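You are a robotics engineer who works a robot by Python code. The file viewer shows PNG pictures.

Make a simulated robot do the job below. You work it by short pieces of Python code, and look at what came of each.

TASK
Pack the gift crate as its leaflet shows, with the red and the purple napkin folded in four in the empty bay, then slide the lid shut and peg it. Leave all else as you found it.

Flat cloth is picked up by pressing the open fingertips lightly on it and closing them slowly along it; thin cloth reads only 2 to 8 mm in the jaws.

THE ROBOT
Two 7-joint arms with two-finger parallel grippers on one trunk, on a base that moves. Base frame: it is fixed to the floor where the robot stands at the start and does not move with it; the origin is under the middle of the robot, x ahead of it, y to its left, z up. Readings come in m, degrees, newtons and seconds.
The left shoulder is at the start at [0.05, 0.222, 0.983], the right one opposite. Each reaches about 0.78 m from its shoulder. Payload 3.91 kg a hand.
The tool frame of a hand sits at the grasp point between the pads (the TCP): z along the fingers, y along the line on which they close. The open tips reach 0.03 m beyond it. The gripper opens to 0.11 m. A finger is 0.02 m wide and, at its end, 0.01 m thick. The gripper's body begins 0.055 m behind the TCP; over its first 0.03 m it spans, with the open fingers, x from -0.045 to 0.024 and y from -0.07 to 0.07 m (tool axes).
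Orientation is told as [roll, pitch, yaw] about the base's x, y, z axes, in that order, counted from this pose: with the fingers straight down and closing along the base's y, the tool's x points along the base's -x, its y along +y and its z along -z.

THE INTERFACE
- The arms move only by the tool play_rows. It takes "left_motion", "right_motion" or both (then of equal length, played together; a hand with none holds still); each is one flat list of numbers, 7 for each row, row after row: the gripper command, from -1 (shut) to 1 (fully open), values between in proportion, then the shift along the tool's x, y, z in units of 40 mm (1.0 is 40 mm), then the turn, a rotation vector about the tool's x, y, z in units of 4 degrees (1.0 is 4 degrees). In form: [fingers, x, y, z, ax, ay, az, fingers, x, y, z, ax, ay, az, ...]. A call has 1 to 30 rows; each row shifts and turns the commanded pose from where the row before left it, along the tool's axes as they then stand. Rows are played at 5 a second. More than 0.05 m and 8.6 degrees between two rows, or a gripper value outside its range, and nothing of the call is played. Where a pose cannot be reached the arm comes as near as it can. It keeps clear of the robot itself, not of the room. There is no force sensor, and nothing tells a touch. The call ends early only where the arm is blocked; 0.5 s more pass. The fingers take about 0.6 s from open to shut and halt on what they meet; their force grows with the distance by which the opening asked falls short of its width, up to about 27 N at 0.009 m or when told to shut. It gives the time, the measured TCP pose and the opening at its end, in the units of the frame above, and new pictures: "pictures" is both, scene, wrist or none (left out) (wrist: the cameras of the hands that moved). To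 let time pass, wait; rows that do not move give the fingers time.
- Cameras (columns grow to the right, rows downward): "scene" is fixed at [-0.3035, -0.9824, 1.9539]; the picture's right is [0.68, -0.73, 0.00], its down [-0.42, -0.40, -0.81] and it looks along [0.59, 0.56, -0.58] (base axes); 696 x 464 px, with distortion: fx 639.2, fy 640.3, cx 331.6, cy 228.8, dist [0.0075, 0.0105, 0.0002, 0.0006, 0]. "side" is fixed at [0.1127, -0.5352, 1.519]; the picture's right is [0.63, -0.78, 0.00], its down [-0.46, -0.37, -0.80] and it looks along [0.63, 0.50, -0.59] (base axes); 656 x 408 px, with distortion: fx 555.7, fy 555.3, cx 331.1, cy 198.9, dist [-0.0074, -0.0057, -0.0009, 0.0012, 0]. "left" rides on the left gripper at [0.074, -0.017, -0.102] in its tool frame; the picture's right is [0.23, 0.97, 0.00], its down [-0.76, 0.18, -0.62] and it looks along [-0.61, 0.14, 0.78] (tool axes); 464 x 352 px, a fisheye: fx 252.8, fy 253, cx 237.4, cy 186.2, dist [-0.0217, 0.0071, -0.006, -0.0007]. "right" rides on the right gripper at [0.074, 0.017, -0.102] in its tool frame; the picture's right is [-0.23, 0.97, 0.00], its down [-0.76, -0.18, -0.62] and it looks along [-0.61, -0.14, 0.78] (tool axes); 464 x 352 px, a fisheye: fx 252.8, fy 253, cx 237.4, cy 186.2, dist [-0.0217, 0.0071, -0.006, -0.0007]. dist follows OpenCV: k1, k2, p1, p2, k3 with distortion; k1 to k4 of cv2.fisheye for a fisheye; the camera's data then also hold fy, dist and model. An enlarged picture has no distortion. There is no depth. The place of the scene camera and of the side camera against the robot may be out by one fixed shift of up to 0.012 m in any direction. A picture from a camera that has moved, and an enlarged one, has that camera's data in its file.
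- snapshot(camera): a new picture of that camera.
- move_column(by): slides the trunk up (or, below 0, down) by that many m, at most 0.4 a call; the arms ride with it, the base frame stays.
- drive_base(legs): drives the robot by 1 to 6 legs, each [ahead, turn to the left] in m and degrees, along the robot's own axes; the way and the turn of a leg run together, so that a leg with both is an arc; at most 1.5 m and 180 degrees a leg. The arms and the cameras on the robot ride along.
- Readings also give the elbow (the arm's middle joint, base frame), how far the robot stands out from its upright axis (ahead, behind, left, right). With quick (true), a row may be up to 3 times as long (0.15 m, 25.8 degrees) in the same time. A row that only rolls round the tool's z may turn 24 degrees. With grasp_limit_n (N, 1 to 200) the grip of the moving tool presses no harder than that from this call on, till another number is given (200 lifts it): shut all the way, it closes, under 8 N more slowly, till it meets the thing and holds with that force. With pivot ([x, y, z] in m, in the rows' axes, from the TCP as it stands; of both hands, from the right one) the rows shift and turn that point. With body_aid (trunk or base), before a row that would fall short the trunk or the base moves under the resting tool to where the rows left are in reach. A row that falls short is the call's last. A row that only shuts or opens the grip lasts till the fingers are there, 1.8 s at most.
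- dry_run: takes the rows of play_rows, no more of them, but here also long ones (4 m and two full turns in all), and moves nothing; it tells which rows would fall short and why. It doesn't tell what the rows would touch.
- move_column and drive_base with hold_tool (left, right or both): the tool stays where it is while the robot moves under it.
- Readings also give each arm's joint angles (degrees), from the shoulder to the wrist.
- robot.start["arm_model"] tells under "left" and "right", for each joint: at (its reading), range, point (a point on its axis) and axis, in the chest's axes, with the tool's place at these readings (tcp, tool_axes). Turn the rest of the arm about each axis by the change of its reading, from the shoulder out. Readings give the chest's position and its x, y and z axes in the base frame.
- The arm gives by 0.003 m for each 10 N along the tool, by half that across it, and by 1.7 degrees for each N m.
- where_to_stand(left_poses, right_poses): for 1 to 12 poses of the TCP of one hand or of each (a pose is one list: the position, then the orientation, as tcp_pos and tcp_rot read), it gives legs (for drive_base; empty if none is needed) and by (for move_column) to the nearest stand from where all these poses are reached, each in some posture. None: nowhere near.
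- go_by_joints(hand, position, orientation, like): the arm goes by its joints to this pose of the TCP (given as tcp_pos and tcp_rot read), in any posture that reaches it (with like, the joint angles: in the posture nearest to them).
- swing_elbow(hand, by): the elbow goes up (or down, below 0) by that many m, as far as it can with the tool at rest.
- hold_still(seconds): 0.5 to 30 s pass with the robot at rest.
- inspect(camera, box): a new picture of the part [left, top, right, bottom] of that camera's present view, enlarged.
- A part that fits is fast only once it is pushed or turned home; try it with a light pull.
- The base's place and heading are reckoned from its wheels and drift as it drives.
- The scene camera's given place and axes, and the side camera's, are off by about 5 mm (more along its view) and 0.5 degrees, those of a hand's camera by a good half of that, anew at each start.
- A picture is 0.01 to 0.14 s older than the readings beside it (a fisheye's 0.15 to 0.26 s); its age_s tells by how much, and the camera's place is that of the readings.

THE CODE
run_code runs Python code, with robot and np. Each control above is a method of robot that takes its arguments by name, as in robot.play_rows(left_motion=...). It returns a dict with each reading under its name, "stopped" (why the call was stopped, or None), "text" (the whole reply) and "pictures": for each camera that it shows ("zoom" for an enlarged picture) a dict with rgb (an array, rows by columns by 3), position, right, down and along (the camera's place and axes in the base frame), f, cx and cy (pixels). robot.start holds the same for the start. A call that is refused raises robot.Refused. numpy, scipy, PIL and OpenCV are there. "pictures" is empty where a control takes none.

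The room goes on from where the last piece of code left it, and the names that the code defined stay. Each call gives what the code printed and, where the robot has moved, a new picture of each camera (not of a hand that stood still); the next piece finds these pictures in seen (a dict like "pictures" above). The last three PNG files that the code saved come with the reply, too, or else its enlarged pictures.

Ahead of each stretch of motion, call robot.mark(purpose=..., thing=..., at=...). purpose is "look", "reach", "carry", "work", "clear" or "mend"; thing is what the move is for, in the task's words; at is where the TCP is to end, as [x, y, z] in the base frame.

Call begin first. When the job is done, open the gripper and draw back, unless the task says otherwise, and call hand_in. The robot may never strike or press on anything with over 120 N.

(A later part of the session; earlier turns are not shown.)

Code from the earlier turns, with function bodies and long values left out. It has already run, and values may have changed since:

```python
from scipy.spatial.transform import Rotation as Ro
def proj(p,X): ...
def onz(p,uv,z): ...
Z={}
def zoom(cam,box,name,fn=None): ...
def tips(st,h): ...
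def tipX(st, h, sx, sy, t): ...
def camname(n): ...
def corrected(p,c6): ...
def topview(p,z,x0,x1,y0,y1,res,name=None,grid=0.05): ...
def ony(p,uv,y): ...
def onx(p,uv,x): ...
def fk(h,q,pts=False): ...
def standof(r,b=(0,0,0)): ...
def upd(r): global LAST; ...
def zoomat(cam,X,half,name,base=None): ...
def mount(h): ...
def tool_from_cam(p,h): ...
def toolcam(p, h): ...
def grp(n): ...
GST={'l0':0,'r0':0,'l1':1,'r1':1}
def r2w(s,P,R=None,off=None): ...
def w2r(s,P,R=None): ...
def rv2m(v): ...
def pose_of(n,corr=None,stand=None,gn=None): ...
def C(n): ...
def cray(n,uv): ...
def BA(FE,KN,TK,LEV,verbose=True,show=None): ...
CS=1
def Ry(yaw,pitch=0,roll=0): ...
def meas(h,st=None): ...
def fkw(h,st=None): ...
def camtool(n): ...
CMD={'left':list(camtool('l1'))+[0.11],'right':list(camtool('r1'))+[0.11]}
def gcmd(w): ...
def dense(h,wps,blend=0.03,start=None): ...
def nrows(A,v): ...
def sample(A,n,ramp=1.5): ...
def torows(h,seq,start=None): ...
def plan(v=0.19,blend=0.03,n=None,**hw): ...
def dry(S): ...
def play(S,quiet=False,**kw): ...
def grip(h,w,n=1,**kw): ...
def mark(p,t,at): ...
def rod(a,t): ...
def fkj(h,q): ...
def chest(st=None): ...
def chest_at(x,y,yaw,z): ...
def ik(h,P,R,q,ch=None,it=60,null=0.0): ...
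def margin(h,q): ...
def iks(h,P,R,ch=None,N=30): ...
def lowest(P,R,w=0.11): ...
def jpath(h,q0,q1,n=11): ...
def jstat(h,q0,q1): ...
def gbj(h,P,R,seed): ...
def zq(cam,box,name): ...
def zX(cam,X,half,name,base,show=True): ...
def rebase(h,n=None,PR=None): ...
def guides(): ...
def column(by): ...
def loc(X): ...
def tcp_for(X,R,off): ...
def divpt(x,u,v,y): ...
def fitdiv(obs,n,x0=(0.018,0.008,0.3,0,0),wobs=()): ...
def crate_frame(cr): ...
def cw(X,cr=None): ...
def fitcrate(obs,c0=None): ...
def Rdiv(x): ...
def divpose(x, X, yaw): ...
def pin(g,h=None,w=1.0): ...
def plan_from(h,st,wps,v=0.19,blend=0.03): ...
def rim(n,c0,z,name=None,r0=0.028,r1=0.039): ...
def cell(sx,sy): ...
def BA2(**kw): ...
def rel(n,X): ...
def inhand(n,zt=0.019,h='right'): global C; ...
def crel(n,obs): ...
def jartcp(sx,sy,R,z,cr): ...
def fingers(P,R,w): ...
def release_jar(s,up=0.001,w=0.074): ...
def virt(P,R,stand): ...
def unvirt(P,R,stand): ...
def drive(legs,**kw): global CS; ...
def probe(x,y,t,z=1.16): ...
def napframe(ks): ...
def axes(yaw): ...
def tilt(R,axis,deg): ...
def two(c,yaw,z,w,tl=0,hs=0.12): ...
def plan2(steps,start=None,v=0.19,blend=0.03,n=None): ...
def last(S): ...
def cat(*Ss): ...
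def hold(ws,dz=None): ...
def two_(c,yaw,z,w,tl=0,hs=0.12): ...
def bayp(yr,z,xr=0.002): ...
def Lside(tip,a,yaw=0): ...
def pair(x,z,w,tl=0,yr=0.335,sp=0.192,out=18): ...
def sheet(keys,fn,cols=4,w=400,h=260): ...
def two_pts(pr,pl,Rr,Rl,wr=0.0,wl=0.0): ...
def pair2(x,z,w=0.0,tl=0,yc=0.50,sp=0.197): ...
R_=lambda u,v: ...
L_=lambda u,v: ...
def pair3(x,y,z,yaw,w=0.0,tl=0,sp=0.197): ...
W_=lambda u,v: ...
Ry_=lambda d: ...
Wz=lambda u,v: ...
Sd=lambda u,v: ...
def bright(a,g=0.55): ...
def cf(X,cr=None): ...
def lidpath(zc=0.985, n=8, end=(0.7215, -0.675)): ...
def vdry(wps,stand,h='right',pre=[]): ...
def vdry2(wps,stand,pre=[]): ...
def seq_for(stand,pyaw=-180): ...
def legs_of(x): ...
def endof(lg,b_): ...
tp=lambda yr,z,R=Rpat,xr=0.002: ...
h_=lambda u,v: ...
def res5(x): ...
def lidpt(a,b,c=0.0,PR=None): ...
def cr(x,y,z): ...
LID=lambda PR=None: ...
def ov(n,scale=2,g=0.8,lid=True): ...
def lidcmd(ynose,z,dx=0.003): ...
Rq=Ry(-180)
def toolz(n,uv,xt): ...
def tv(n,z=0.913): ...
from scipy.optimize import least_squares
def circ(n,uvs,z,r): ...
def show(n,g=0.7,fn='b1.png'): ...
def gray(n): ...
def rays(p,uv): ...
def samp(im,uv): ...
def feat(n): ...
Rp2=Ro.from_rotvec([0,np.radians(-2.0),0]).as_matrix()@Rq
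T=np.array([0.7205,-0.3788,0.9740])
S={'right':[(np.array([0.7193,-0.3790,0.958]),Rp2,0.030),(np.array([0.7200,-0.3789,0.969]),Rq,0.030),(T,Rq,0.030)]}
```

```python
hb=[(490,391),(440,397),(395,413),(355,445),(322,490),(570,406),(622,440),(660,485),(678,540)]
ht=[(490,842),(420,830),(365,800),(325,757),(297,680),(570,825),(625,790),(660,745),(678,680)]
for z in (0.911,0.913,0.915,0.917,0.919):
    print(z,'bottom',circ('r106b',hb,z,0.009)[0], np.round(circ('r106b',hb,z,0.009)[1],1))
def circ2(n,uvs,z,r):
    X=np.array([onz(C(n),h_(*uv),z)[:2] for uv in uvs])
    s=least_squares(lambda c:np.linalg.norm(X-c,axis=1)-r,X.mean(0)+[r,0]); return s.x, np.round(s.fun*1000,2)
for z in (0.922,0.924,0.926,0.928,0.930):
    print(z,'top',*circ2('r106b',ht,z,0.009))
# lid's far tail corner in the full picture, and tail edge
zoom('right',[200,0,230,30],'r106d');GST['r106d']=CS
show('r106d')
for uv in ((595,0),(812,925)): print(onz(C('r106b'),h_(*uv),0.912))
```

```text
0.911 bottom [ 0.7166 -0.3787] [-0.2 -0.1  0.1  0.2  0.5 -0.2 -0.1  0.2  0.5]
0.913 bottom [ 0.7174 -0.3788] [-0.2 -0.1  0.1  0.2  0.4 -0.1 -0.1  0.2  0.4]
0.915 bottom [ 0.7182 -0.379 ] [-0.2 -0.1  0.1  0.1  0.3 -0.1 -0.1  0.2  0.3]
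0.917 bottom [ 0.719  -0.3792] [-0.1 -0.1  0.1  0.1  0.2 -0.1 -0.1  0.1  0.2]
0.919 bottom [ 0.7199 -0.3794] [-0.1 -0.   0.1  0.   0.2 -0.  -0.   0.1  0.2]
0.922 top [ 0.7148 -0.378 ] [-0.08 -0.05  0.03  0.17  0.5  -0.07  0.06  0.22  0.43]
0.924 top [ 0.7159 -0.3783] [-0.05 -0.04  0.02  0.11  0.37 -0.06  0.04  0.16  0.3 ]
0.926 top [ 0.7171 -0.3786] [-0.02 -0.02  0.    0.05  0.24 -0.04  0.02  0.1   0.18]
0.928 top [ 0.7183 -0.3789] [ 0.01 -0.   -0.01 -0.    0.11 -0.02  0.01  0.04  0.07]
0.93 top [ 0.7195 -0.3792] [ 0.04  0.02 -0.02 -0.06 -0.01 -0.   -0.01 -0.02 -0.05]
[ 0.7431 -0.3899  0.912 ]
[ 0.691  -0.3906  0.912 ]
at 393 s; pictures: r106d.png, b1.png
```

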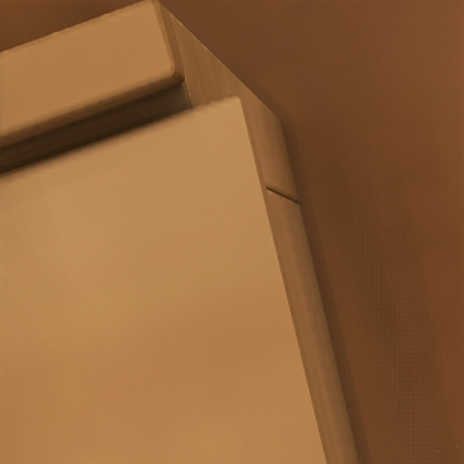

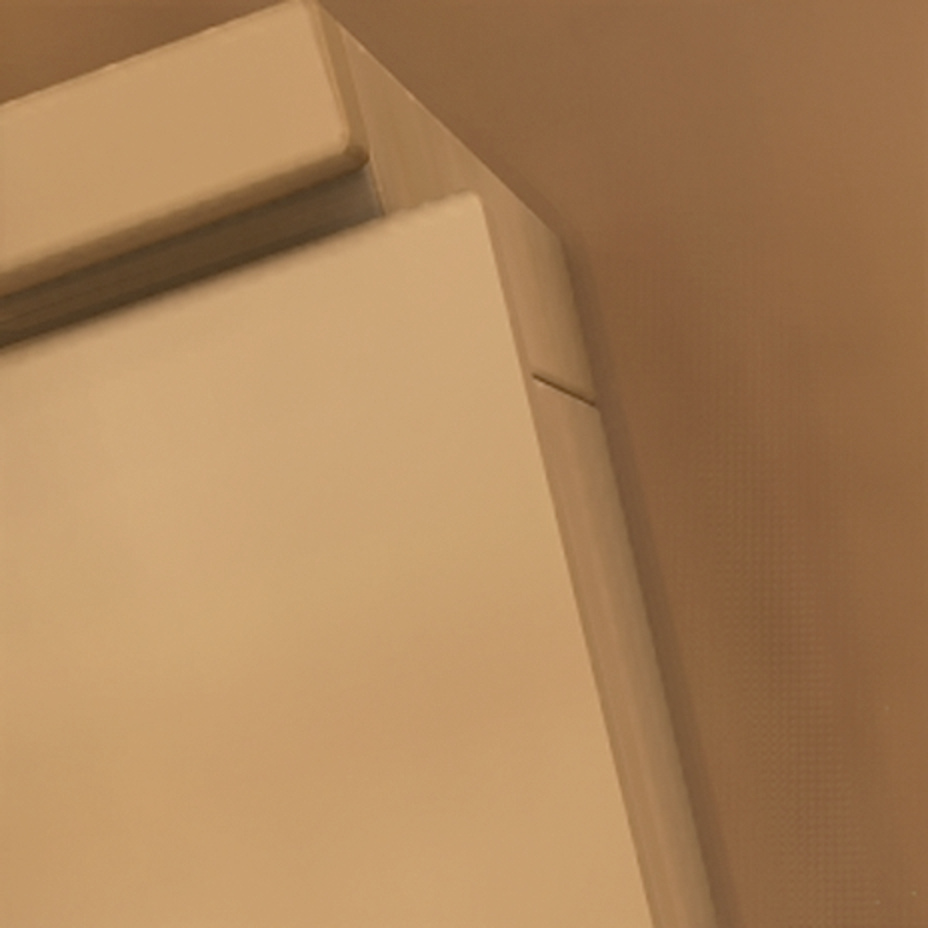

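```python
mark('work','peg',[0.7203,-0.3788,0.9595])
xy=[0.7203,-0.3788]
rows=[(np.array(xy+[0.9745]),Rq,0.0)]+[(np.array(xy+[z]),Rq,0.0) for z in (0.971,0.967,0.963,0.959,0.956,0.9535)]
rows=[(CMD['right'][0].copy(),Rq,0.0)]+rows[1:]
r=play({'right':rows},pictures='none')
Z['r107']=robot.snapshot(camera='right')['pictures']['right'];GST['r107']=CS
print(camtool('r107'))
zoom('right',[218,112,248,142],'r107b');GST['r107b']=CS
show('r107b')
```

```text
right at [ 0.7204 -0.3777  0.9588] [  0.    0.5 180. ] err mm [0.1 1.1 5.3] deg [-0.  -0.5 -0. ] w 0.0001 q [91.4, 111.7, -94.3, 128.0, -92.5, 87.6, 33.2] elbow [0.4943, -0.5173, 1.1579] chest z 1.1632 t 394.5
(array([ 0.7194, -0.3771,  0.9609]), array([[ 1.    , -0.0018,  0.0079],
       [-0.0018, -1.    ,  0.0005],
       [ 0.0079, -0.0005, -1.    ]]))
at 395 s; pictures: scene, right, side, r107b.png, b1.png
```

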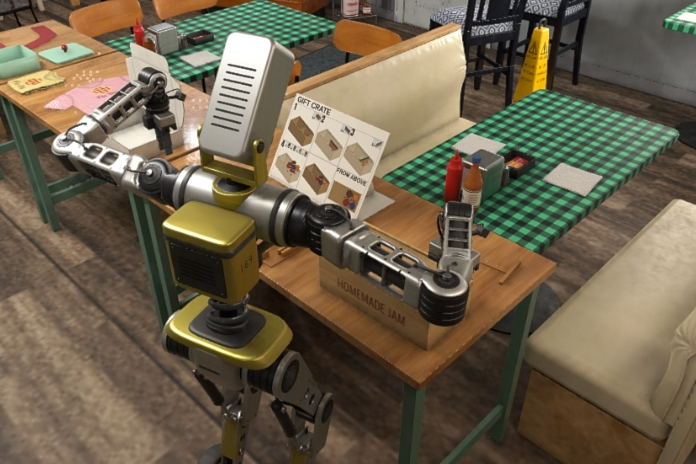

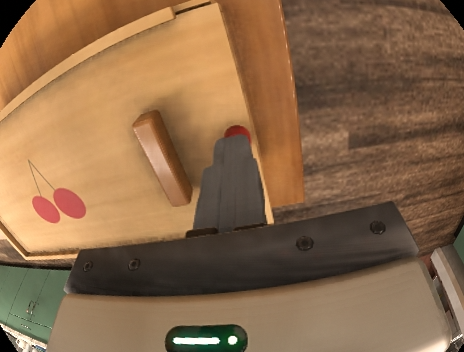

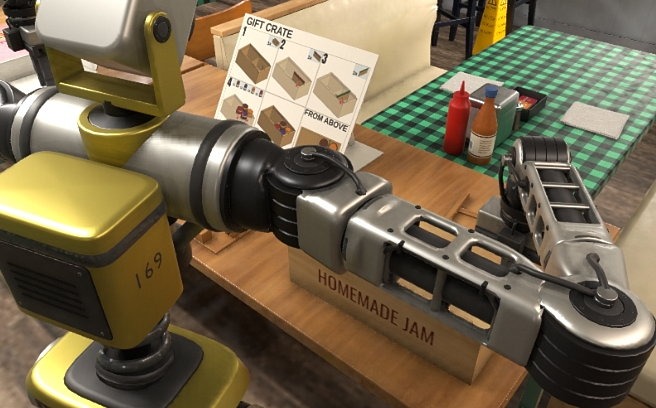

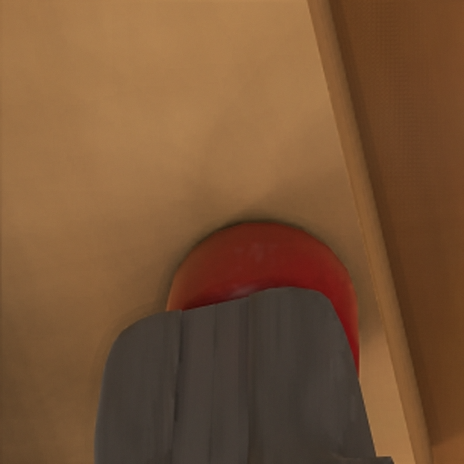

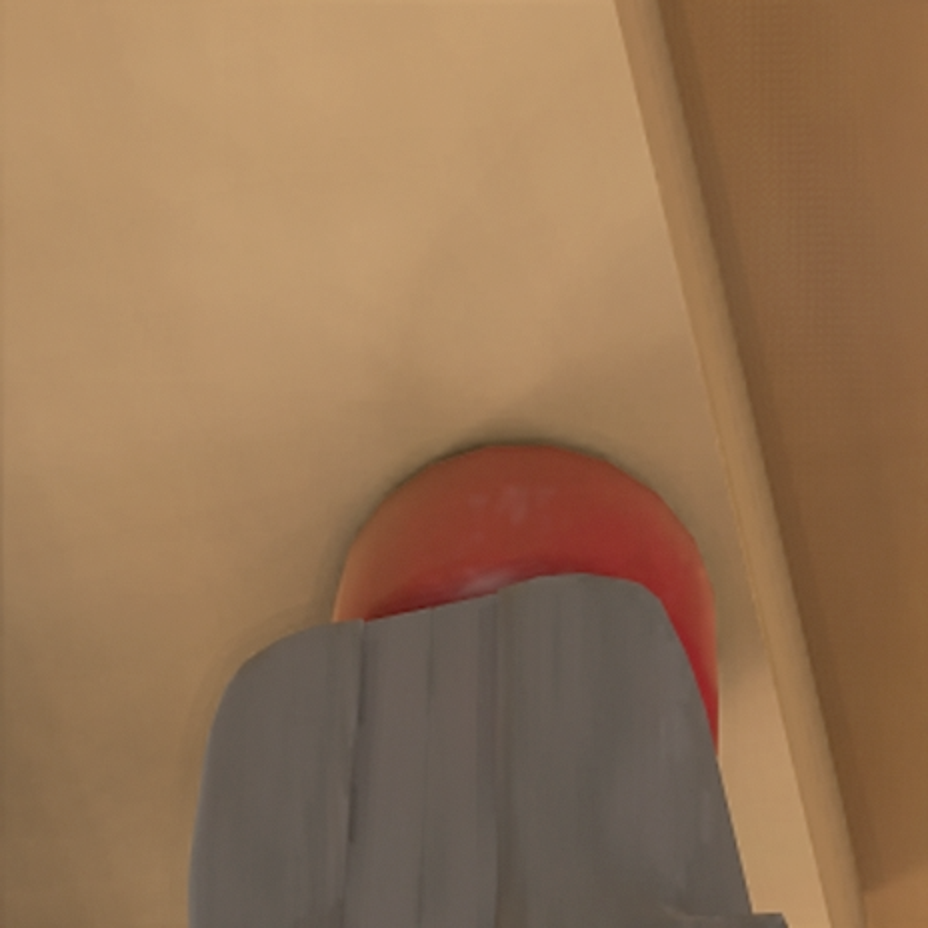

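```python
hb=[(515,444),(470,450),(425,467),(385,497),(350,545),(590,457),(650,490),(695,540),(714,595)]
for z in (0.909,0.911,0.913,0.915,0.917):
    c=circ('r107b',hb,z,0.009); print(z,'bottom',c[0], np.round(c[1],2))
for uv in ((614,0),(828,925)): print(onz(C('r107b'),h_(*uv),0.912))
zoom('right',[200,0,230,30],'r107d');GST['r107d']=CS
show('r107d')
print('corner r106',onz(C('r106d'),h_(482,194),0.912))
```

```text
0.909 bottom [ 0.7179 -0.3783] [-0.1  -0.03  0.08  0.15  0.28 -0.21 -0.11  0.18  0.39]
0.911 bottom [ 0.7187 -0.3785] [-0.08 -0.01  0.08  0.11  0.2  -0.18 -0.1   0.14  0.3 ]
0.913 bottom [ 0.7196 -0.3786] [-0.05  0.01  0.07  0.08  0.12 -0.15 -0.09  0.11  0.22]
0.915 bottom [ 0.7204 -0.3788] [-0.02  0.02  0.07  0.05  0.04 -0.12 -0.08  0.08  0.15]
0.917 bottom [ 0.7213 -0.379 ] [ 0.01  0.04  0.07  0.02 -0.03 -0.09 -0.08  0.04  0.07]
[ 0.7468 -0.3892  0.912 ]
[ 0.6984 -0.3898  0.912 ]
corner r106 [ 0.8085 -0.3889  0.912 ]
at 395 s; pictures: r107d.png, b1.png
```

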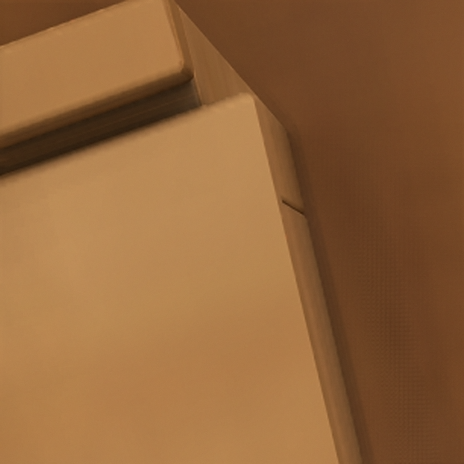

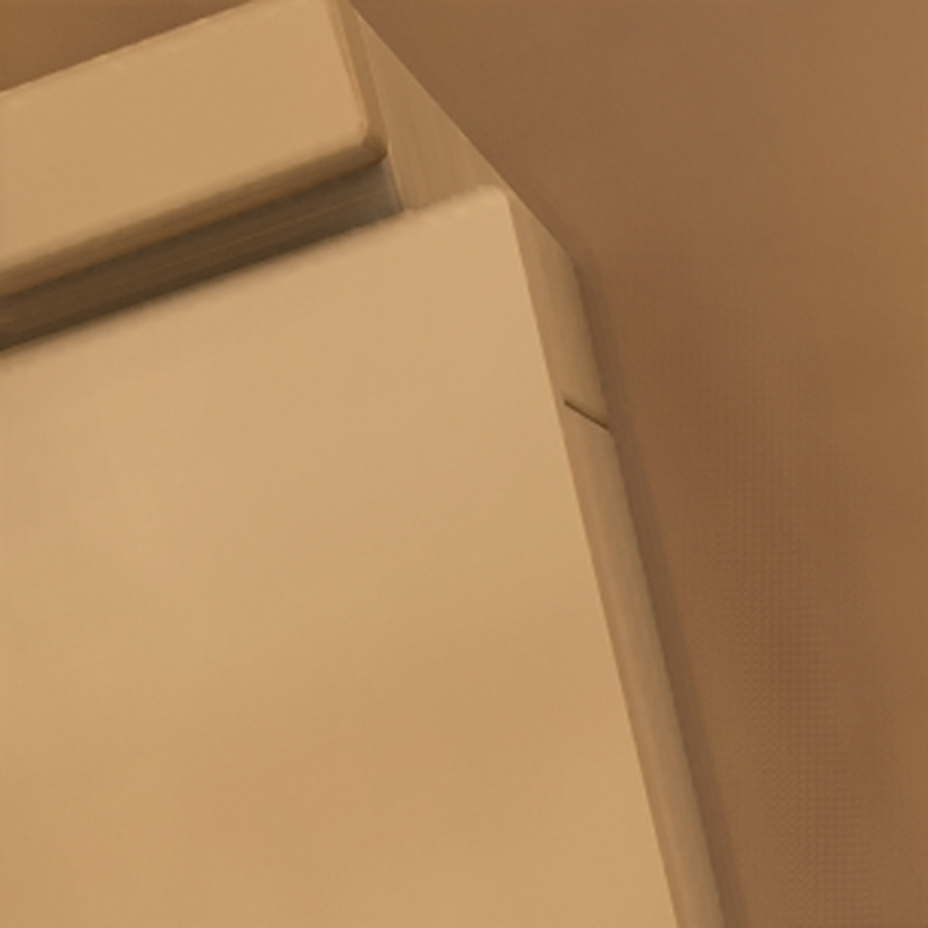

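```python
print('corner r107',onz(C('r107d'),h_(506,187),0.912))
rows=[(np.array(xy+[z]),Rq,0.0) for z in (0.9515,0.9495)]
r=play({'right':rows},pictures='none')
Z['r108']=robot.snapshot(camera='right')['pictures']['right'];GST['r108']=CS
print(camtool('r108'))
zoom('right',[200,0,230,30],'r108d');GST['r108d']=CS
zoom('right',[218,112,248,142],'r108b');GST['r108b']=CS
show('r108b');show('r108d',fn='b2.png')
```

```text
corner r107 [ 0.8079 -0.3884  0.912 ]
right at [ 0.7203 -0.3778  0.9587] [  0.1   0.7 180. ] err mm [0.  1.  9.2] deg [-0.1 -0.7 -0. ] w 0.0001 q [91.2, 111.8, -94.3, 127.9, -92.6, 87.3, 33.0] elbow [0.4943, -0.5173, 1.1579] chest z 1.1635 t 395.1
(array([ 0.7199, -0.3778,  0.9595]), array([[ 0.9999, -0.0022,  0.0101],
       [-0.0022, -1.    , -0.001 ],
       [ 0.0101,  0.001 , -0.9999]]))
at 395 s; pictures: scene, side, r108b.png, b1.png, b2.png
```

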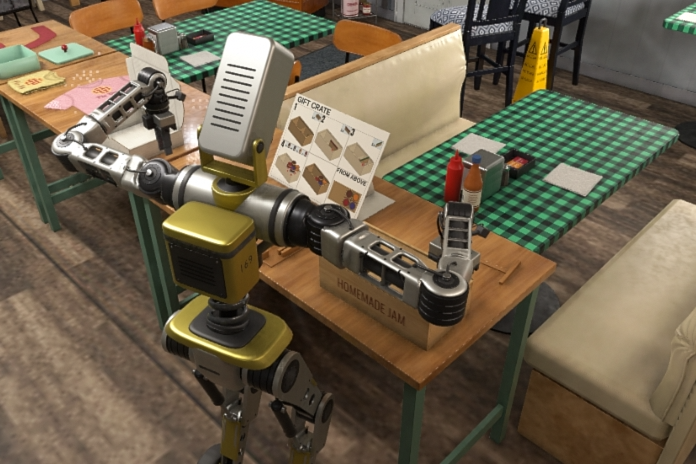

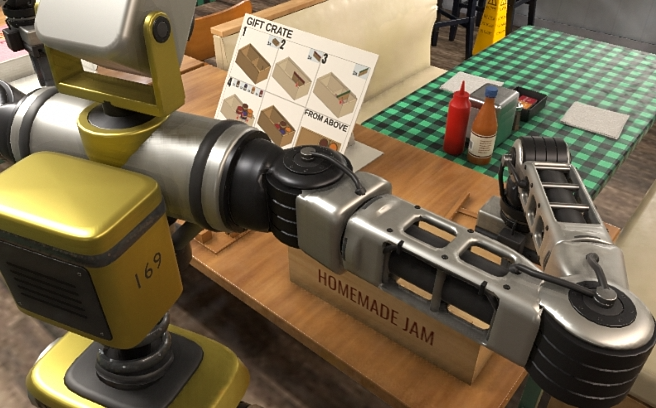

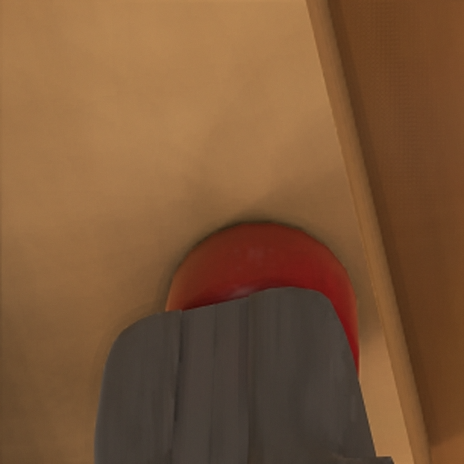

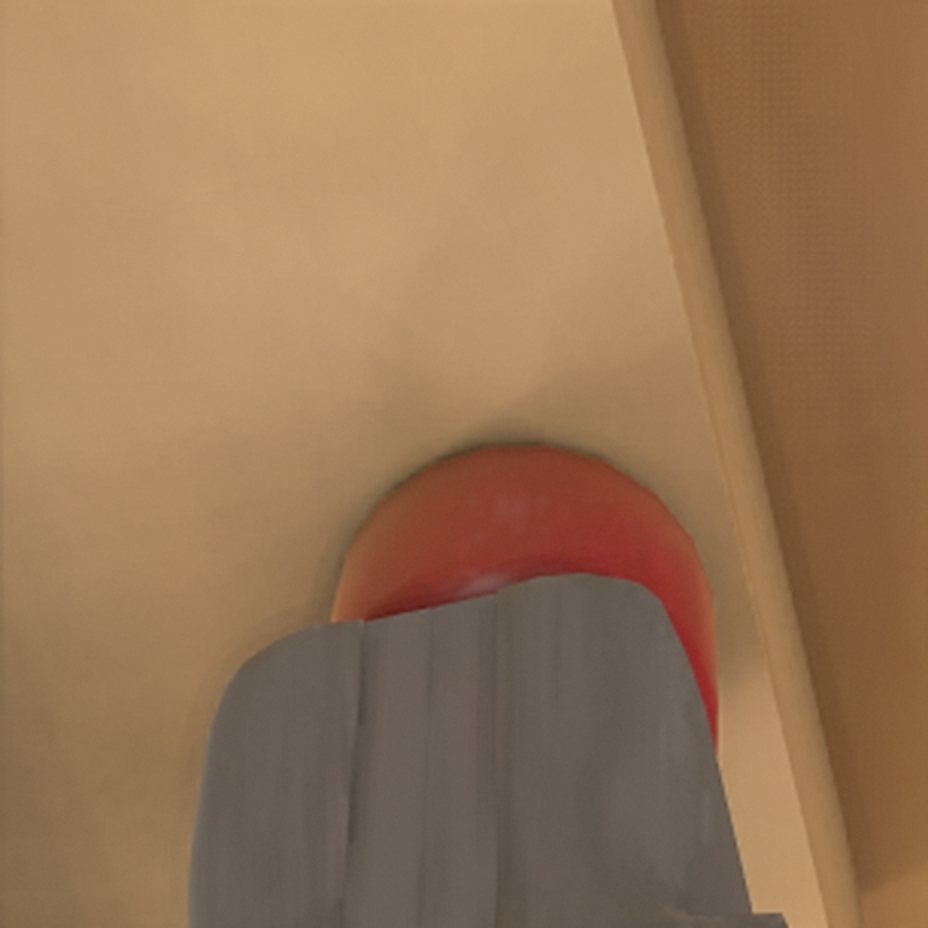

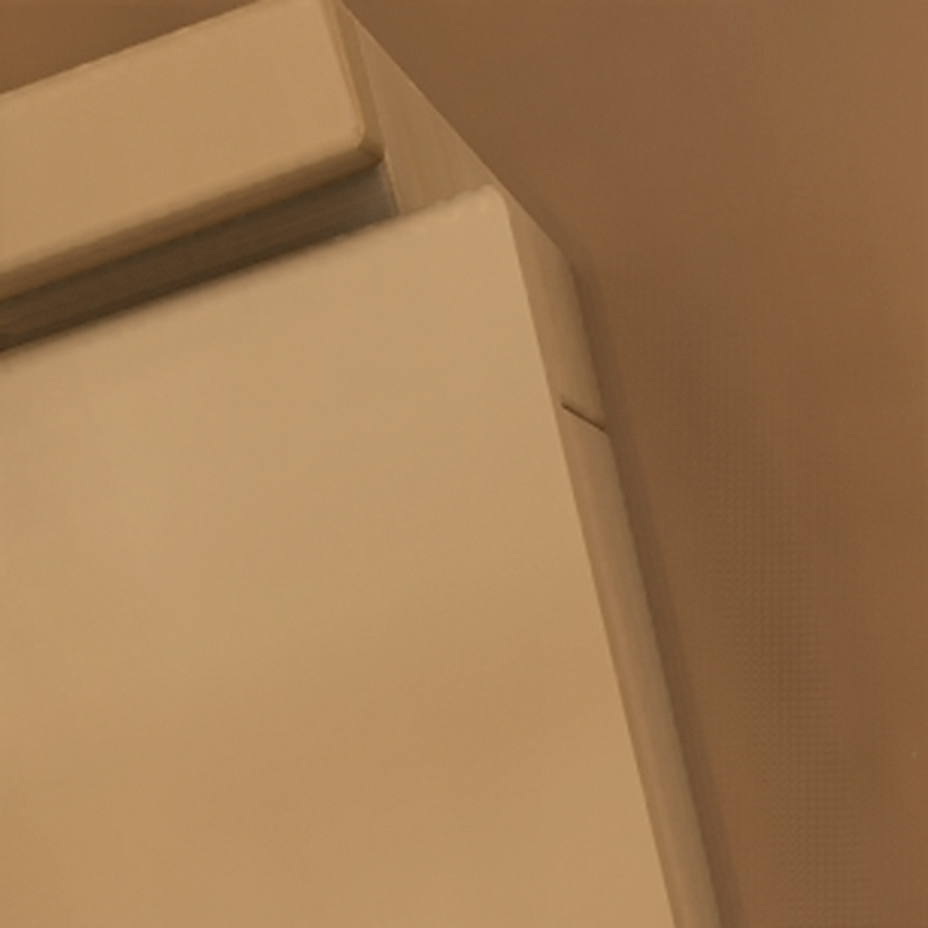

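```python
xy=[0.7203,-0.3792]
mark('work','peg',xy+[0.954])
rows=[(np.array(xy+[0.957]),Rq,0.0),(np.array(xy+[0.965]),Rq,0.0),(np.array(xy+[0.966]),Rq,0.030),(np.array(xy+[0.964]),Rq,0.030),(np.array(xy+[0.956]),Rq,0.030),(np.array(xy+[0.9485]),Rq,0.030)]
r=play({'right':rows},pictures='none')
r=play({'right':[(np.array(xy+[0.9485]),Rq,0.0)]},pictures='none',grasp_limit_n=3)
Z['r109']=robot.snapshot(camera='right')['pictures']['right'];GST['r109']=CS
zoom('right',[218,122,248,152],'r109b');GST['r109b']=CS
show('r109b')
```

```text
right at [ 0.7201 -0.3797  0.9488] [  0.    0.3 180. ] err mm [-0.2 -0.5  0.3] deg [-0.  -0.3 -0. ] w 0.0299 q [89.7, 111.9, -95.2, 127.9, -93.3, 85.3, 32.9] elbow [0.4945, -0.5153, 1.1592] chest z 1.1629 t 396.8
right at [ 0.7204 -0.3801  0.9485] [  0.    0.3 180. ] err mm [ 0.1 -0.9  0. ] deg [-0.  -0.3 -0. ] w 0.0173 q [89.6, 111.9, -95.2, 127.8, -93.4, 85.3, 32.8] elbow [0.4945, -0.5153, 1.1592] chest z 1.1629 t 398.5
at 399 s; pictures: scene, right, side, r109b.png, b1.png
```

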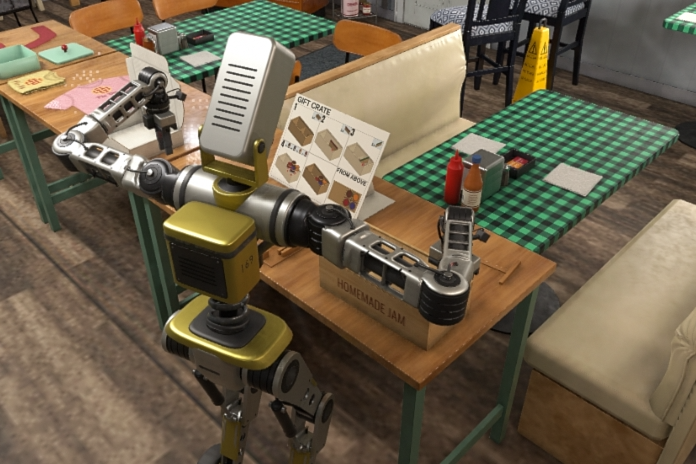

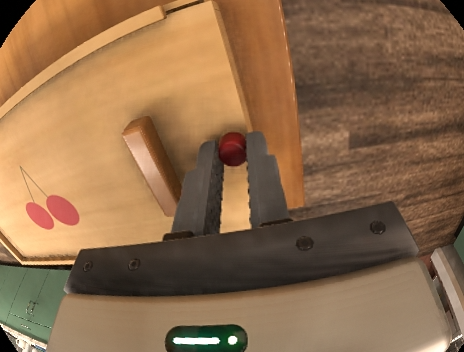

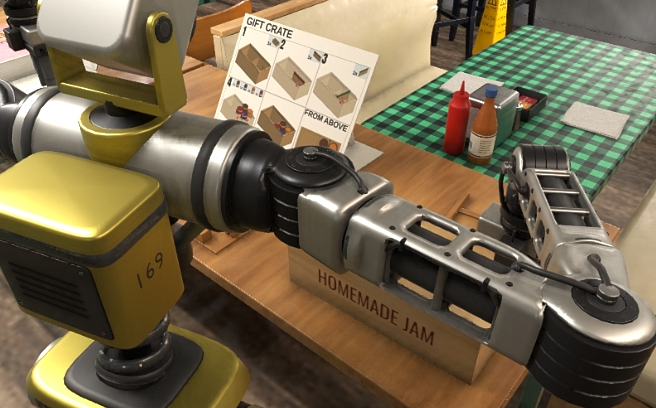

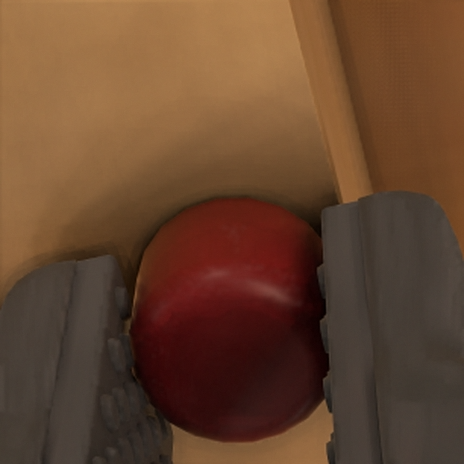

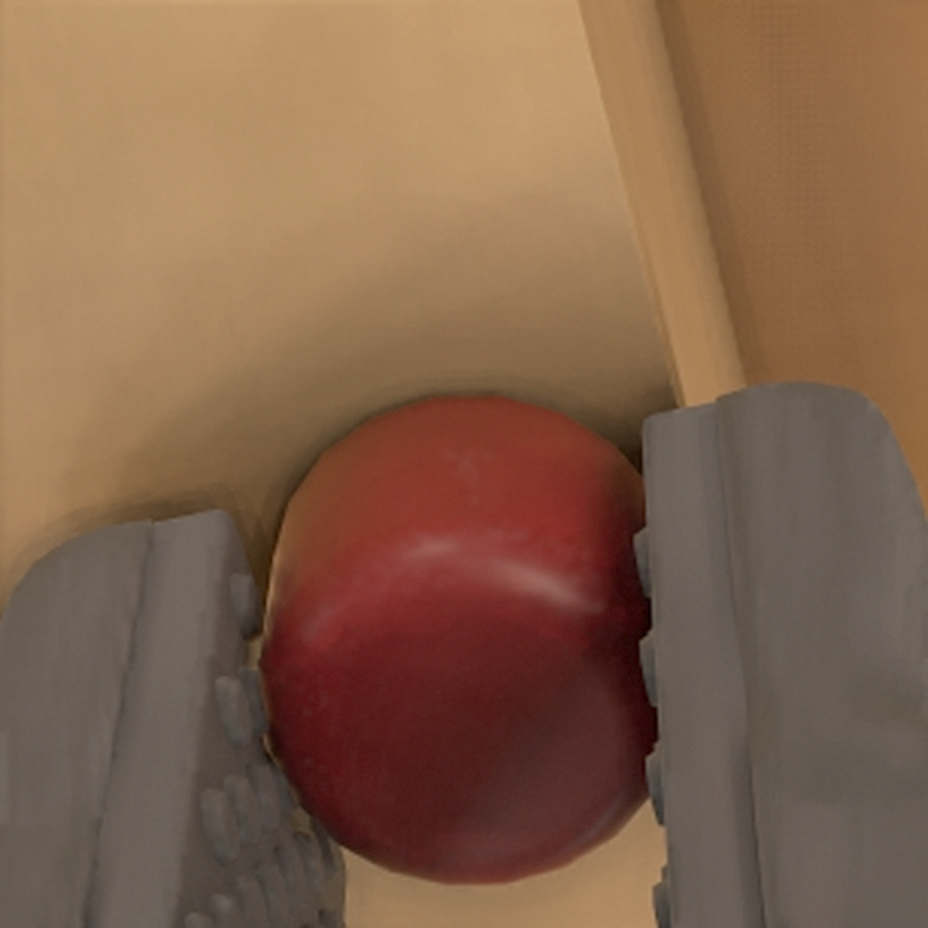

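```python
r=play({'right':[(np.array(xy+[z]),Rq,0.0) for z in (0.951,0.9535)]},pictures='none')
Z['r110']=robot.snapshot(camera='right')['pictures']['right'];GST['r110']=CS
zoom('right',[218,122,248,152],'r110b');GST['r110b']=CS
show('r110b')
```

```text
right at [ 0.7217 -0.3798  0.9525] [  0.1   0.4 180. ] err mm [ 1.4 -0.6 -1. ] deg [-0.1 -0.4 -0. ] w 0.017 q [89.7, 111.9, -94.4, 128.0, -93.0, 86.1, 33.0] elbow [0.4945, -0.5153, 1.1592] chest z 1.1629 t 399.4
at 399 s; pictures: scene, right, side, r110b.png, b1.png
```

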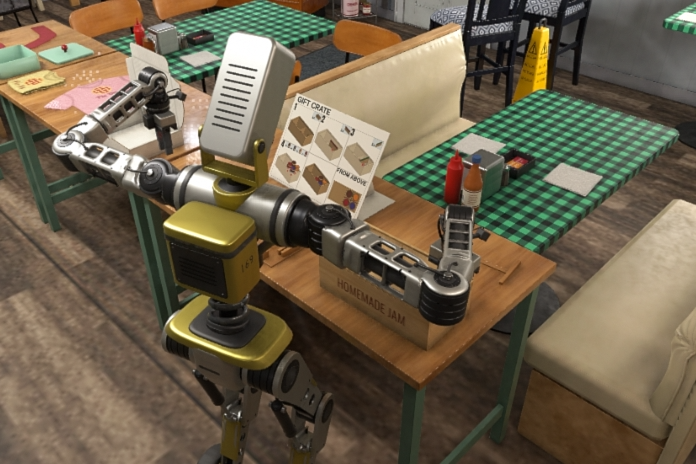

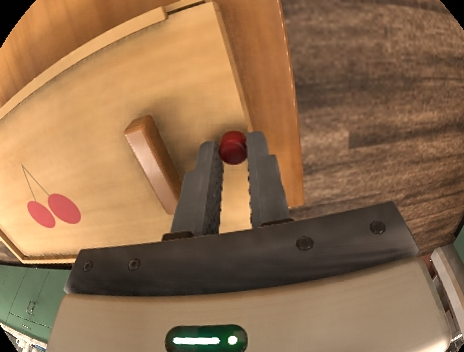

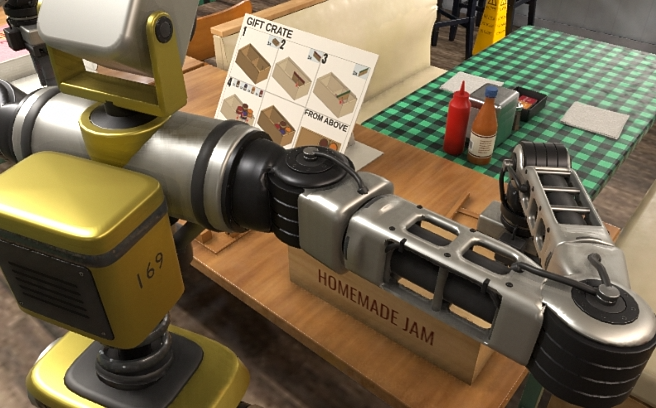

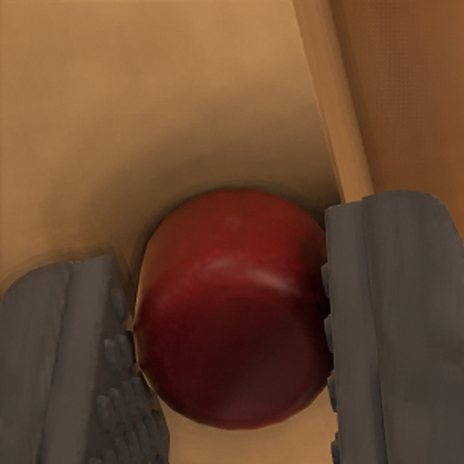

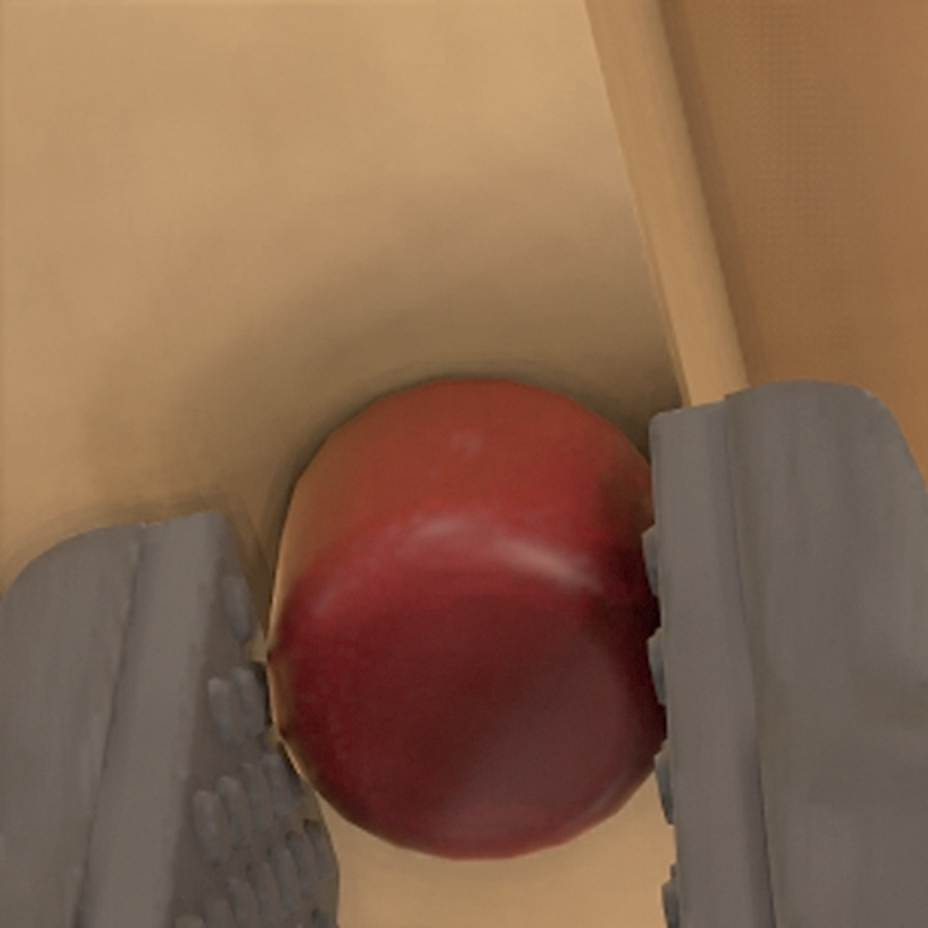

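```python
zoom('right',[200,0,230,30],'r110d');GST['r110d']=CS
show('r110d')
hb=[(480,377),(430,384),(380,403),(335,435),(297,482),(530,384),(580,405),(630,443)]
print('head r110',circ('r110b',hb,0.912,0.009))
hb=[(515,444),(470,450),(425,467),(385,497),(350,545),(590,457),(650,490),(695,540),(714,595)]
print('head r107',circ('r107b',hb,0.912,0.009)[0],'corner',onz(C('r107d'),h_(506,187),0.912))
```

```text
head r110 (array([ 0.7192, -0.3793]), array([ 0.03, -0.06, -0.08, -0.04,  0.16,  0.02, -0.02,  0.08]))
head r107 [ 0.7191 -0.3786] corner [ 0.8079 -0.3884  0.912 ]
at 399 s; pictures: r110d.png, b1.png
```

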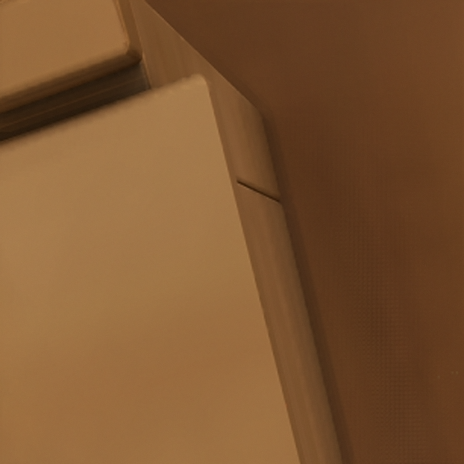

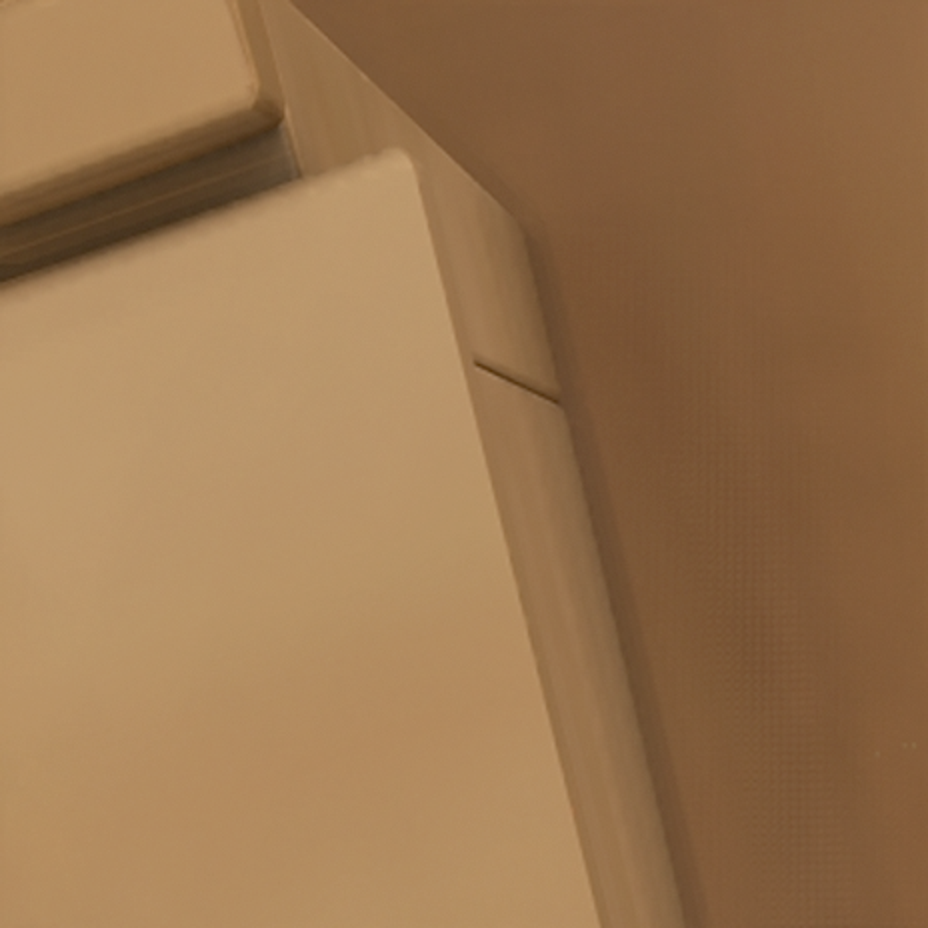

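```python
c=onz(C('r110d'),h_(411,150),0.912); print('corner',c,'head-corner now',0.7192-c[0],'seated',0.7191-0.8079,'proud',0.7170-0.8085)
assert abs((0.7192-c[0])-(0.7191-0.8079))<0.0011
END=np.array([0.79,-0.40,1.05])
mark('clear','peg',list(END))
P0=CMD['right'][0].copy()
S0={'right':[(P0.copy(),Rq,0.04)]}
r=play(S0,pictures='none',grasp_limit_n=200)
S=plan(right=[(P0+[0,0,0.035],Rq,0.045),(END,Rq,0.06)],v=0.14,blend=0.02)
d=dry(S); print(d['text'][:200])
if 'every row' in d['text']:
    r=play(S,pictures='none')
Z['r111']=robot.snapshot(camera='right')['pictures']['right'];GST['r111']=CS
uv=proj(C('r111'),np.array([[0.7205,-0.3786,0.918]]))[0]; print(uv)
zoom('right',[uv[0]-38,uv[1]-38,uv[0]+38,uv[1]+38],'r111b');GST['r111b']=CS
zoom('side',[450,240,570,360],'s111')
```

```text
corner [ 0.8088 -0.3891  0.912 ] head-corner now -0.08958395984978118 seated -0.08879999999999999 proud -0.09150000000000003
right at [ 0.7217 -0.3795  0.9527] [  0.1   0.4 180. ] err mm [ 1.4 -0.3 -0.8] deg [-0.1 -0.4 -0. ] w 0.0401 q [89.7, 111.9, -94.4, 127.9, -92.9, 86.0, 32.9] elbow [0.4945, -0.5153, 1.1592] chest z 1.1629 t 399.9
rows 7 | every row is in reach
every row is in reach
right at [ 0.788  -0.3998  1.0502] [ -0.4   0.1 180. ] err mm [-2.   0.2  0.2] deg [ 0.4 -0.1 -0. ] w 0.0591 q [96.5, 99.0, -81.0, 109.8, -85.3, 104.5, 28.1] elbow [0.558, -0.5134, 1.1646] chest z 1.1658 t 401.7
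[232.4863 159.5855]
at 402 s; pictures: scene, right, side, r111b.png, s111.png
```

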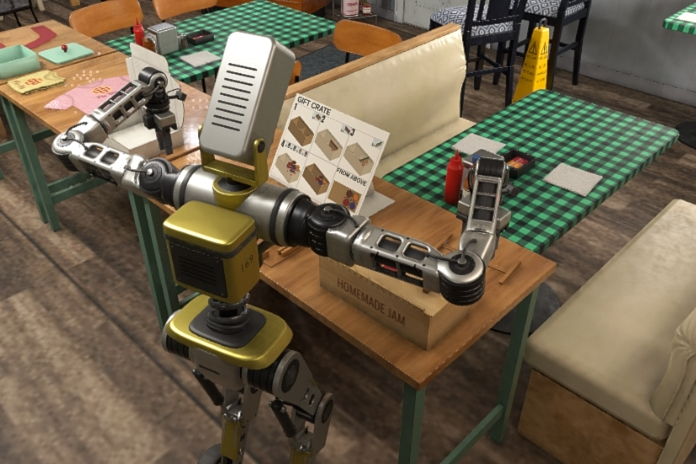

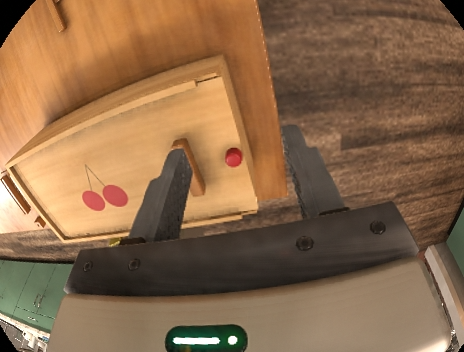

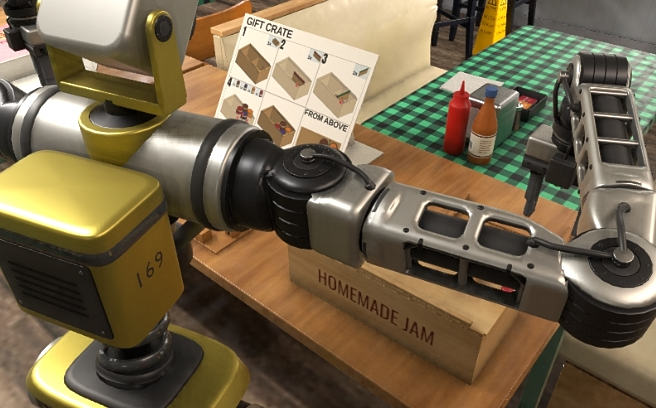

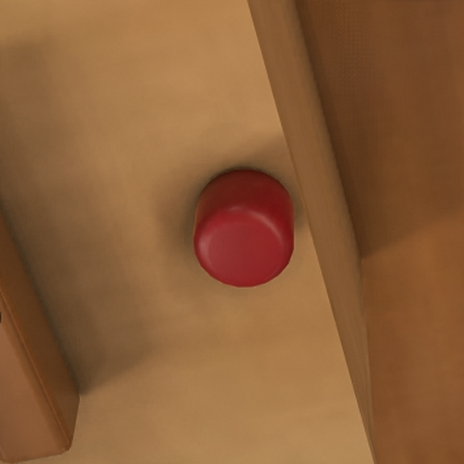

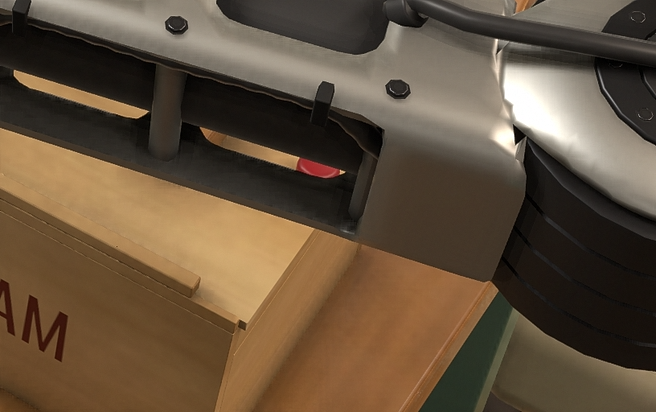

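```python
for nm,X in (('r111c',[0.808,-0.389,0.912]),('r111d',[0.633,-0.390,0.912])):
    uv=proj(C('r111'),np.array([X]))[0]; print(uv)
    zoom('right',[uv[0]-15,uv[1]-15,uv[0]+15,uv[1]+15],nm);GST[nm]=CS
show('r111b');show('r111c',fn='b2.png');show('r111d',fn='b3.png')
```

```text
[221.2513  80.624 ]
[256.9759 210.1293]
at 402 s; pictures: b1.png, b2.png, b3.png
```

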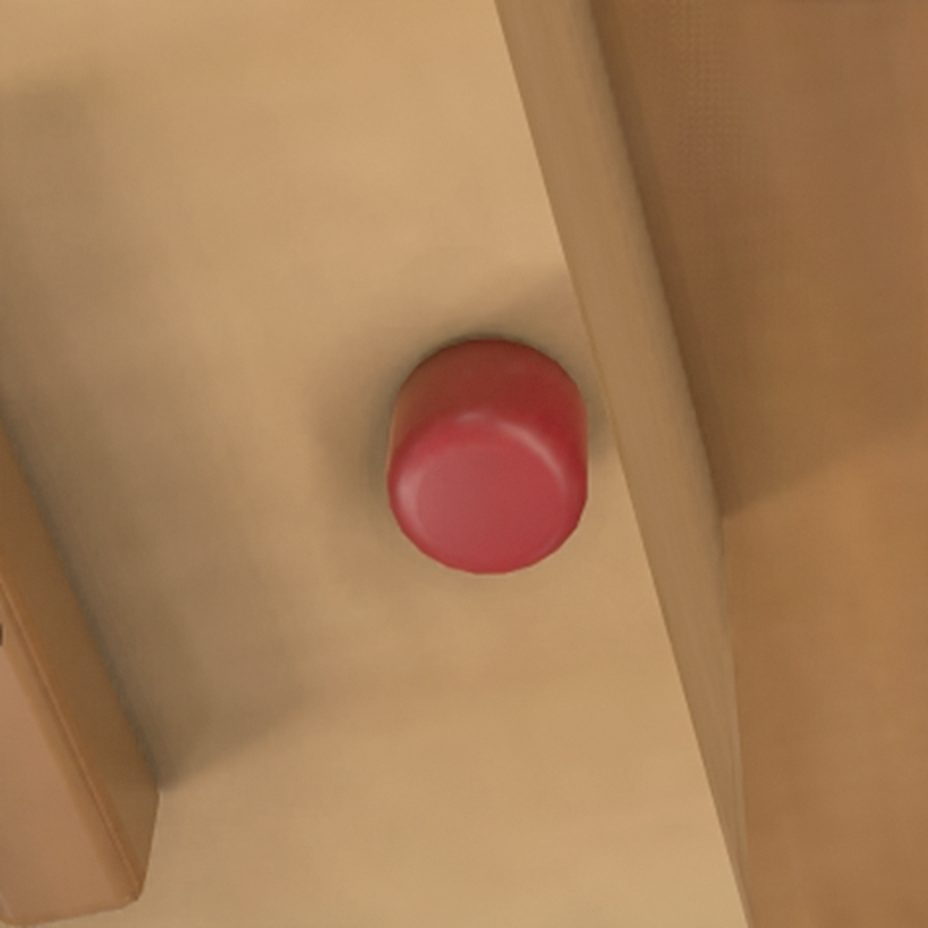

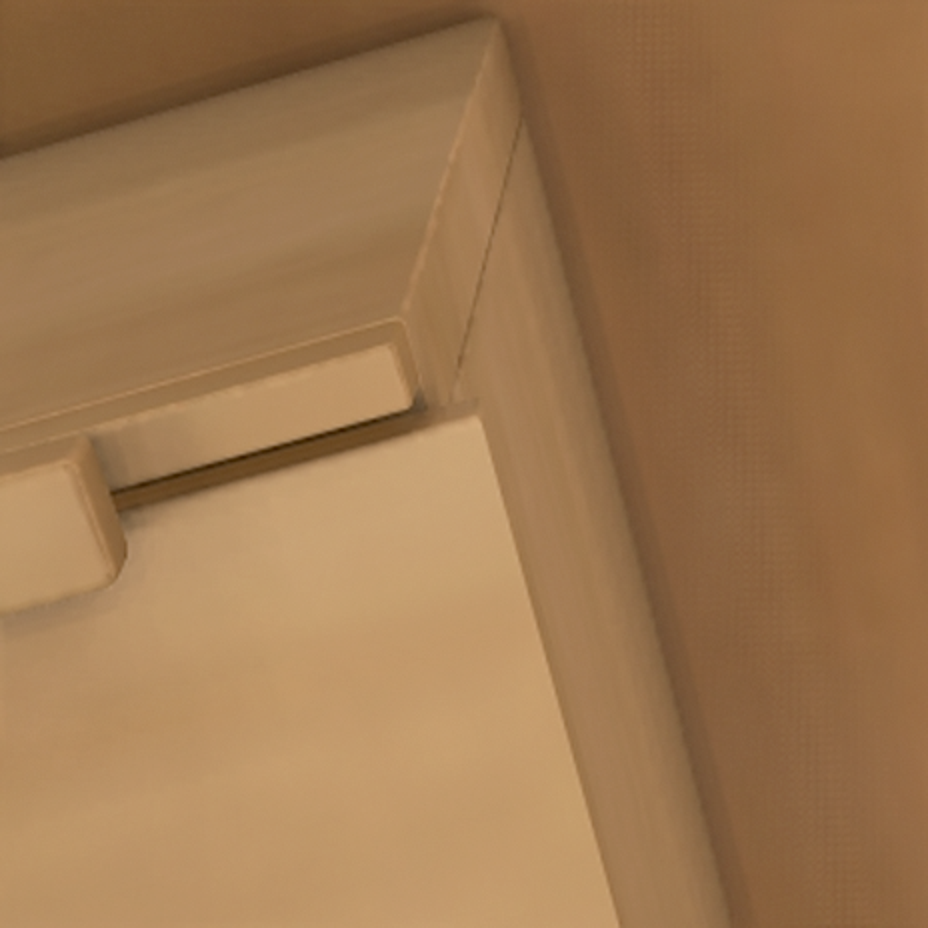

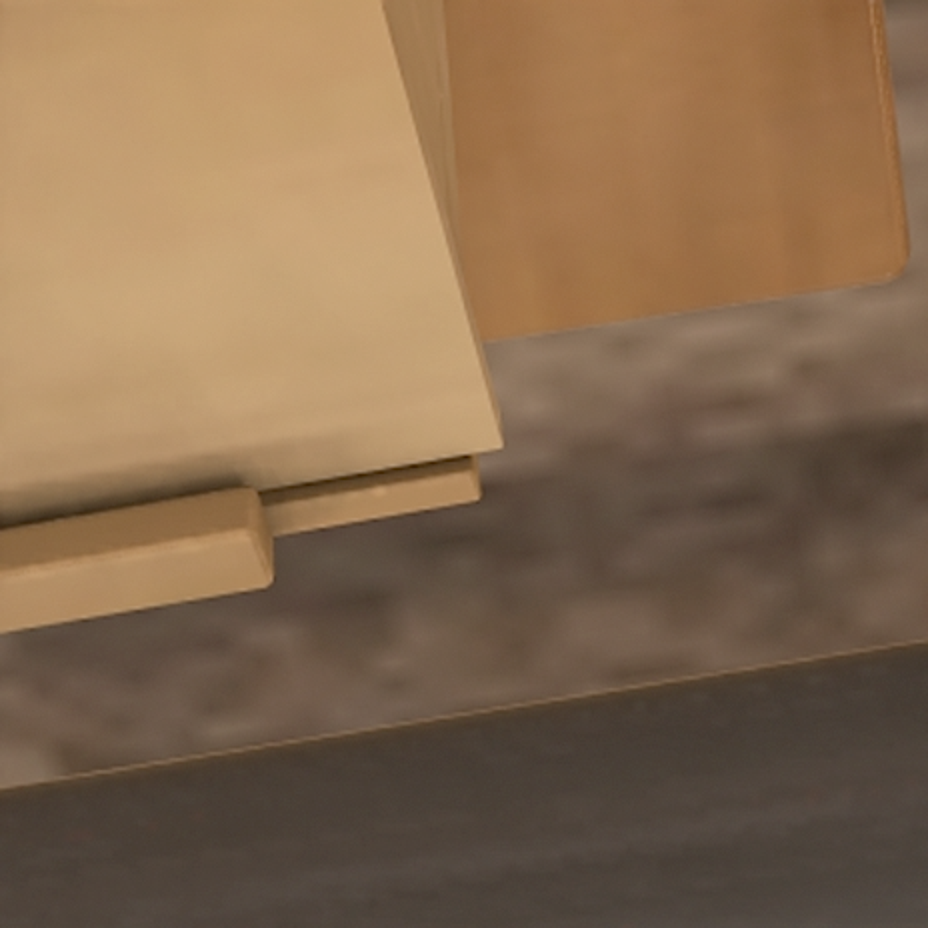

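```python
A=onz(C('r111c'),h_(483,414),0.912);B=onz(C('r111d'),h_(503,447),0.912)
hb=[(490,338),(462,342),(435,354),(412,374),(396,402),(525,344),(552,359),(573,381),(585,410)]
H=circ('r111b',hb,0.912,0.009)
print(A,B,(A+B)/2,H)
print('head above lid (mm, if the hole is on the centre line):',((A+B)[0]/2-H[0][0])/((C('r111')['position'][0]-0.72)/(C('r111')['position'][2]-0.912))*1000)
zoom('right',[0,40,290,260],'r111e');GST['r111e']=CS
zoom('scene',[20,20,580,400],'sc_end')
```

```text
[ 0.812  -0.3908  0.912 ] [ 0.6346 -0.393   0.912 ] [ 0.7233 -0.3919  0.912 ] (array([ 0.7229, -0.3808]), array([ 0.06,  0.  , -0.07, -0.07,  0.07,  0.05, -0.03, -0.03,  0.  ]))
head above lid (mm, if the hole is on the centre line): 0.6727864497150353
at 402 s; pictures: r111e.png, sc_end.png
```

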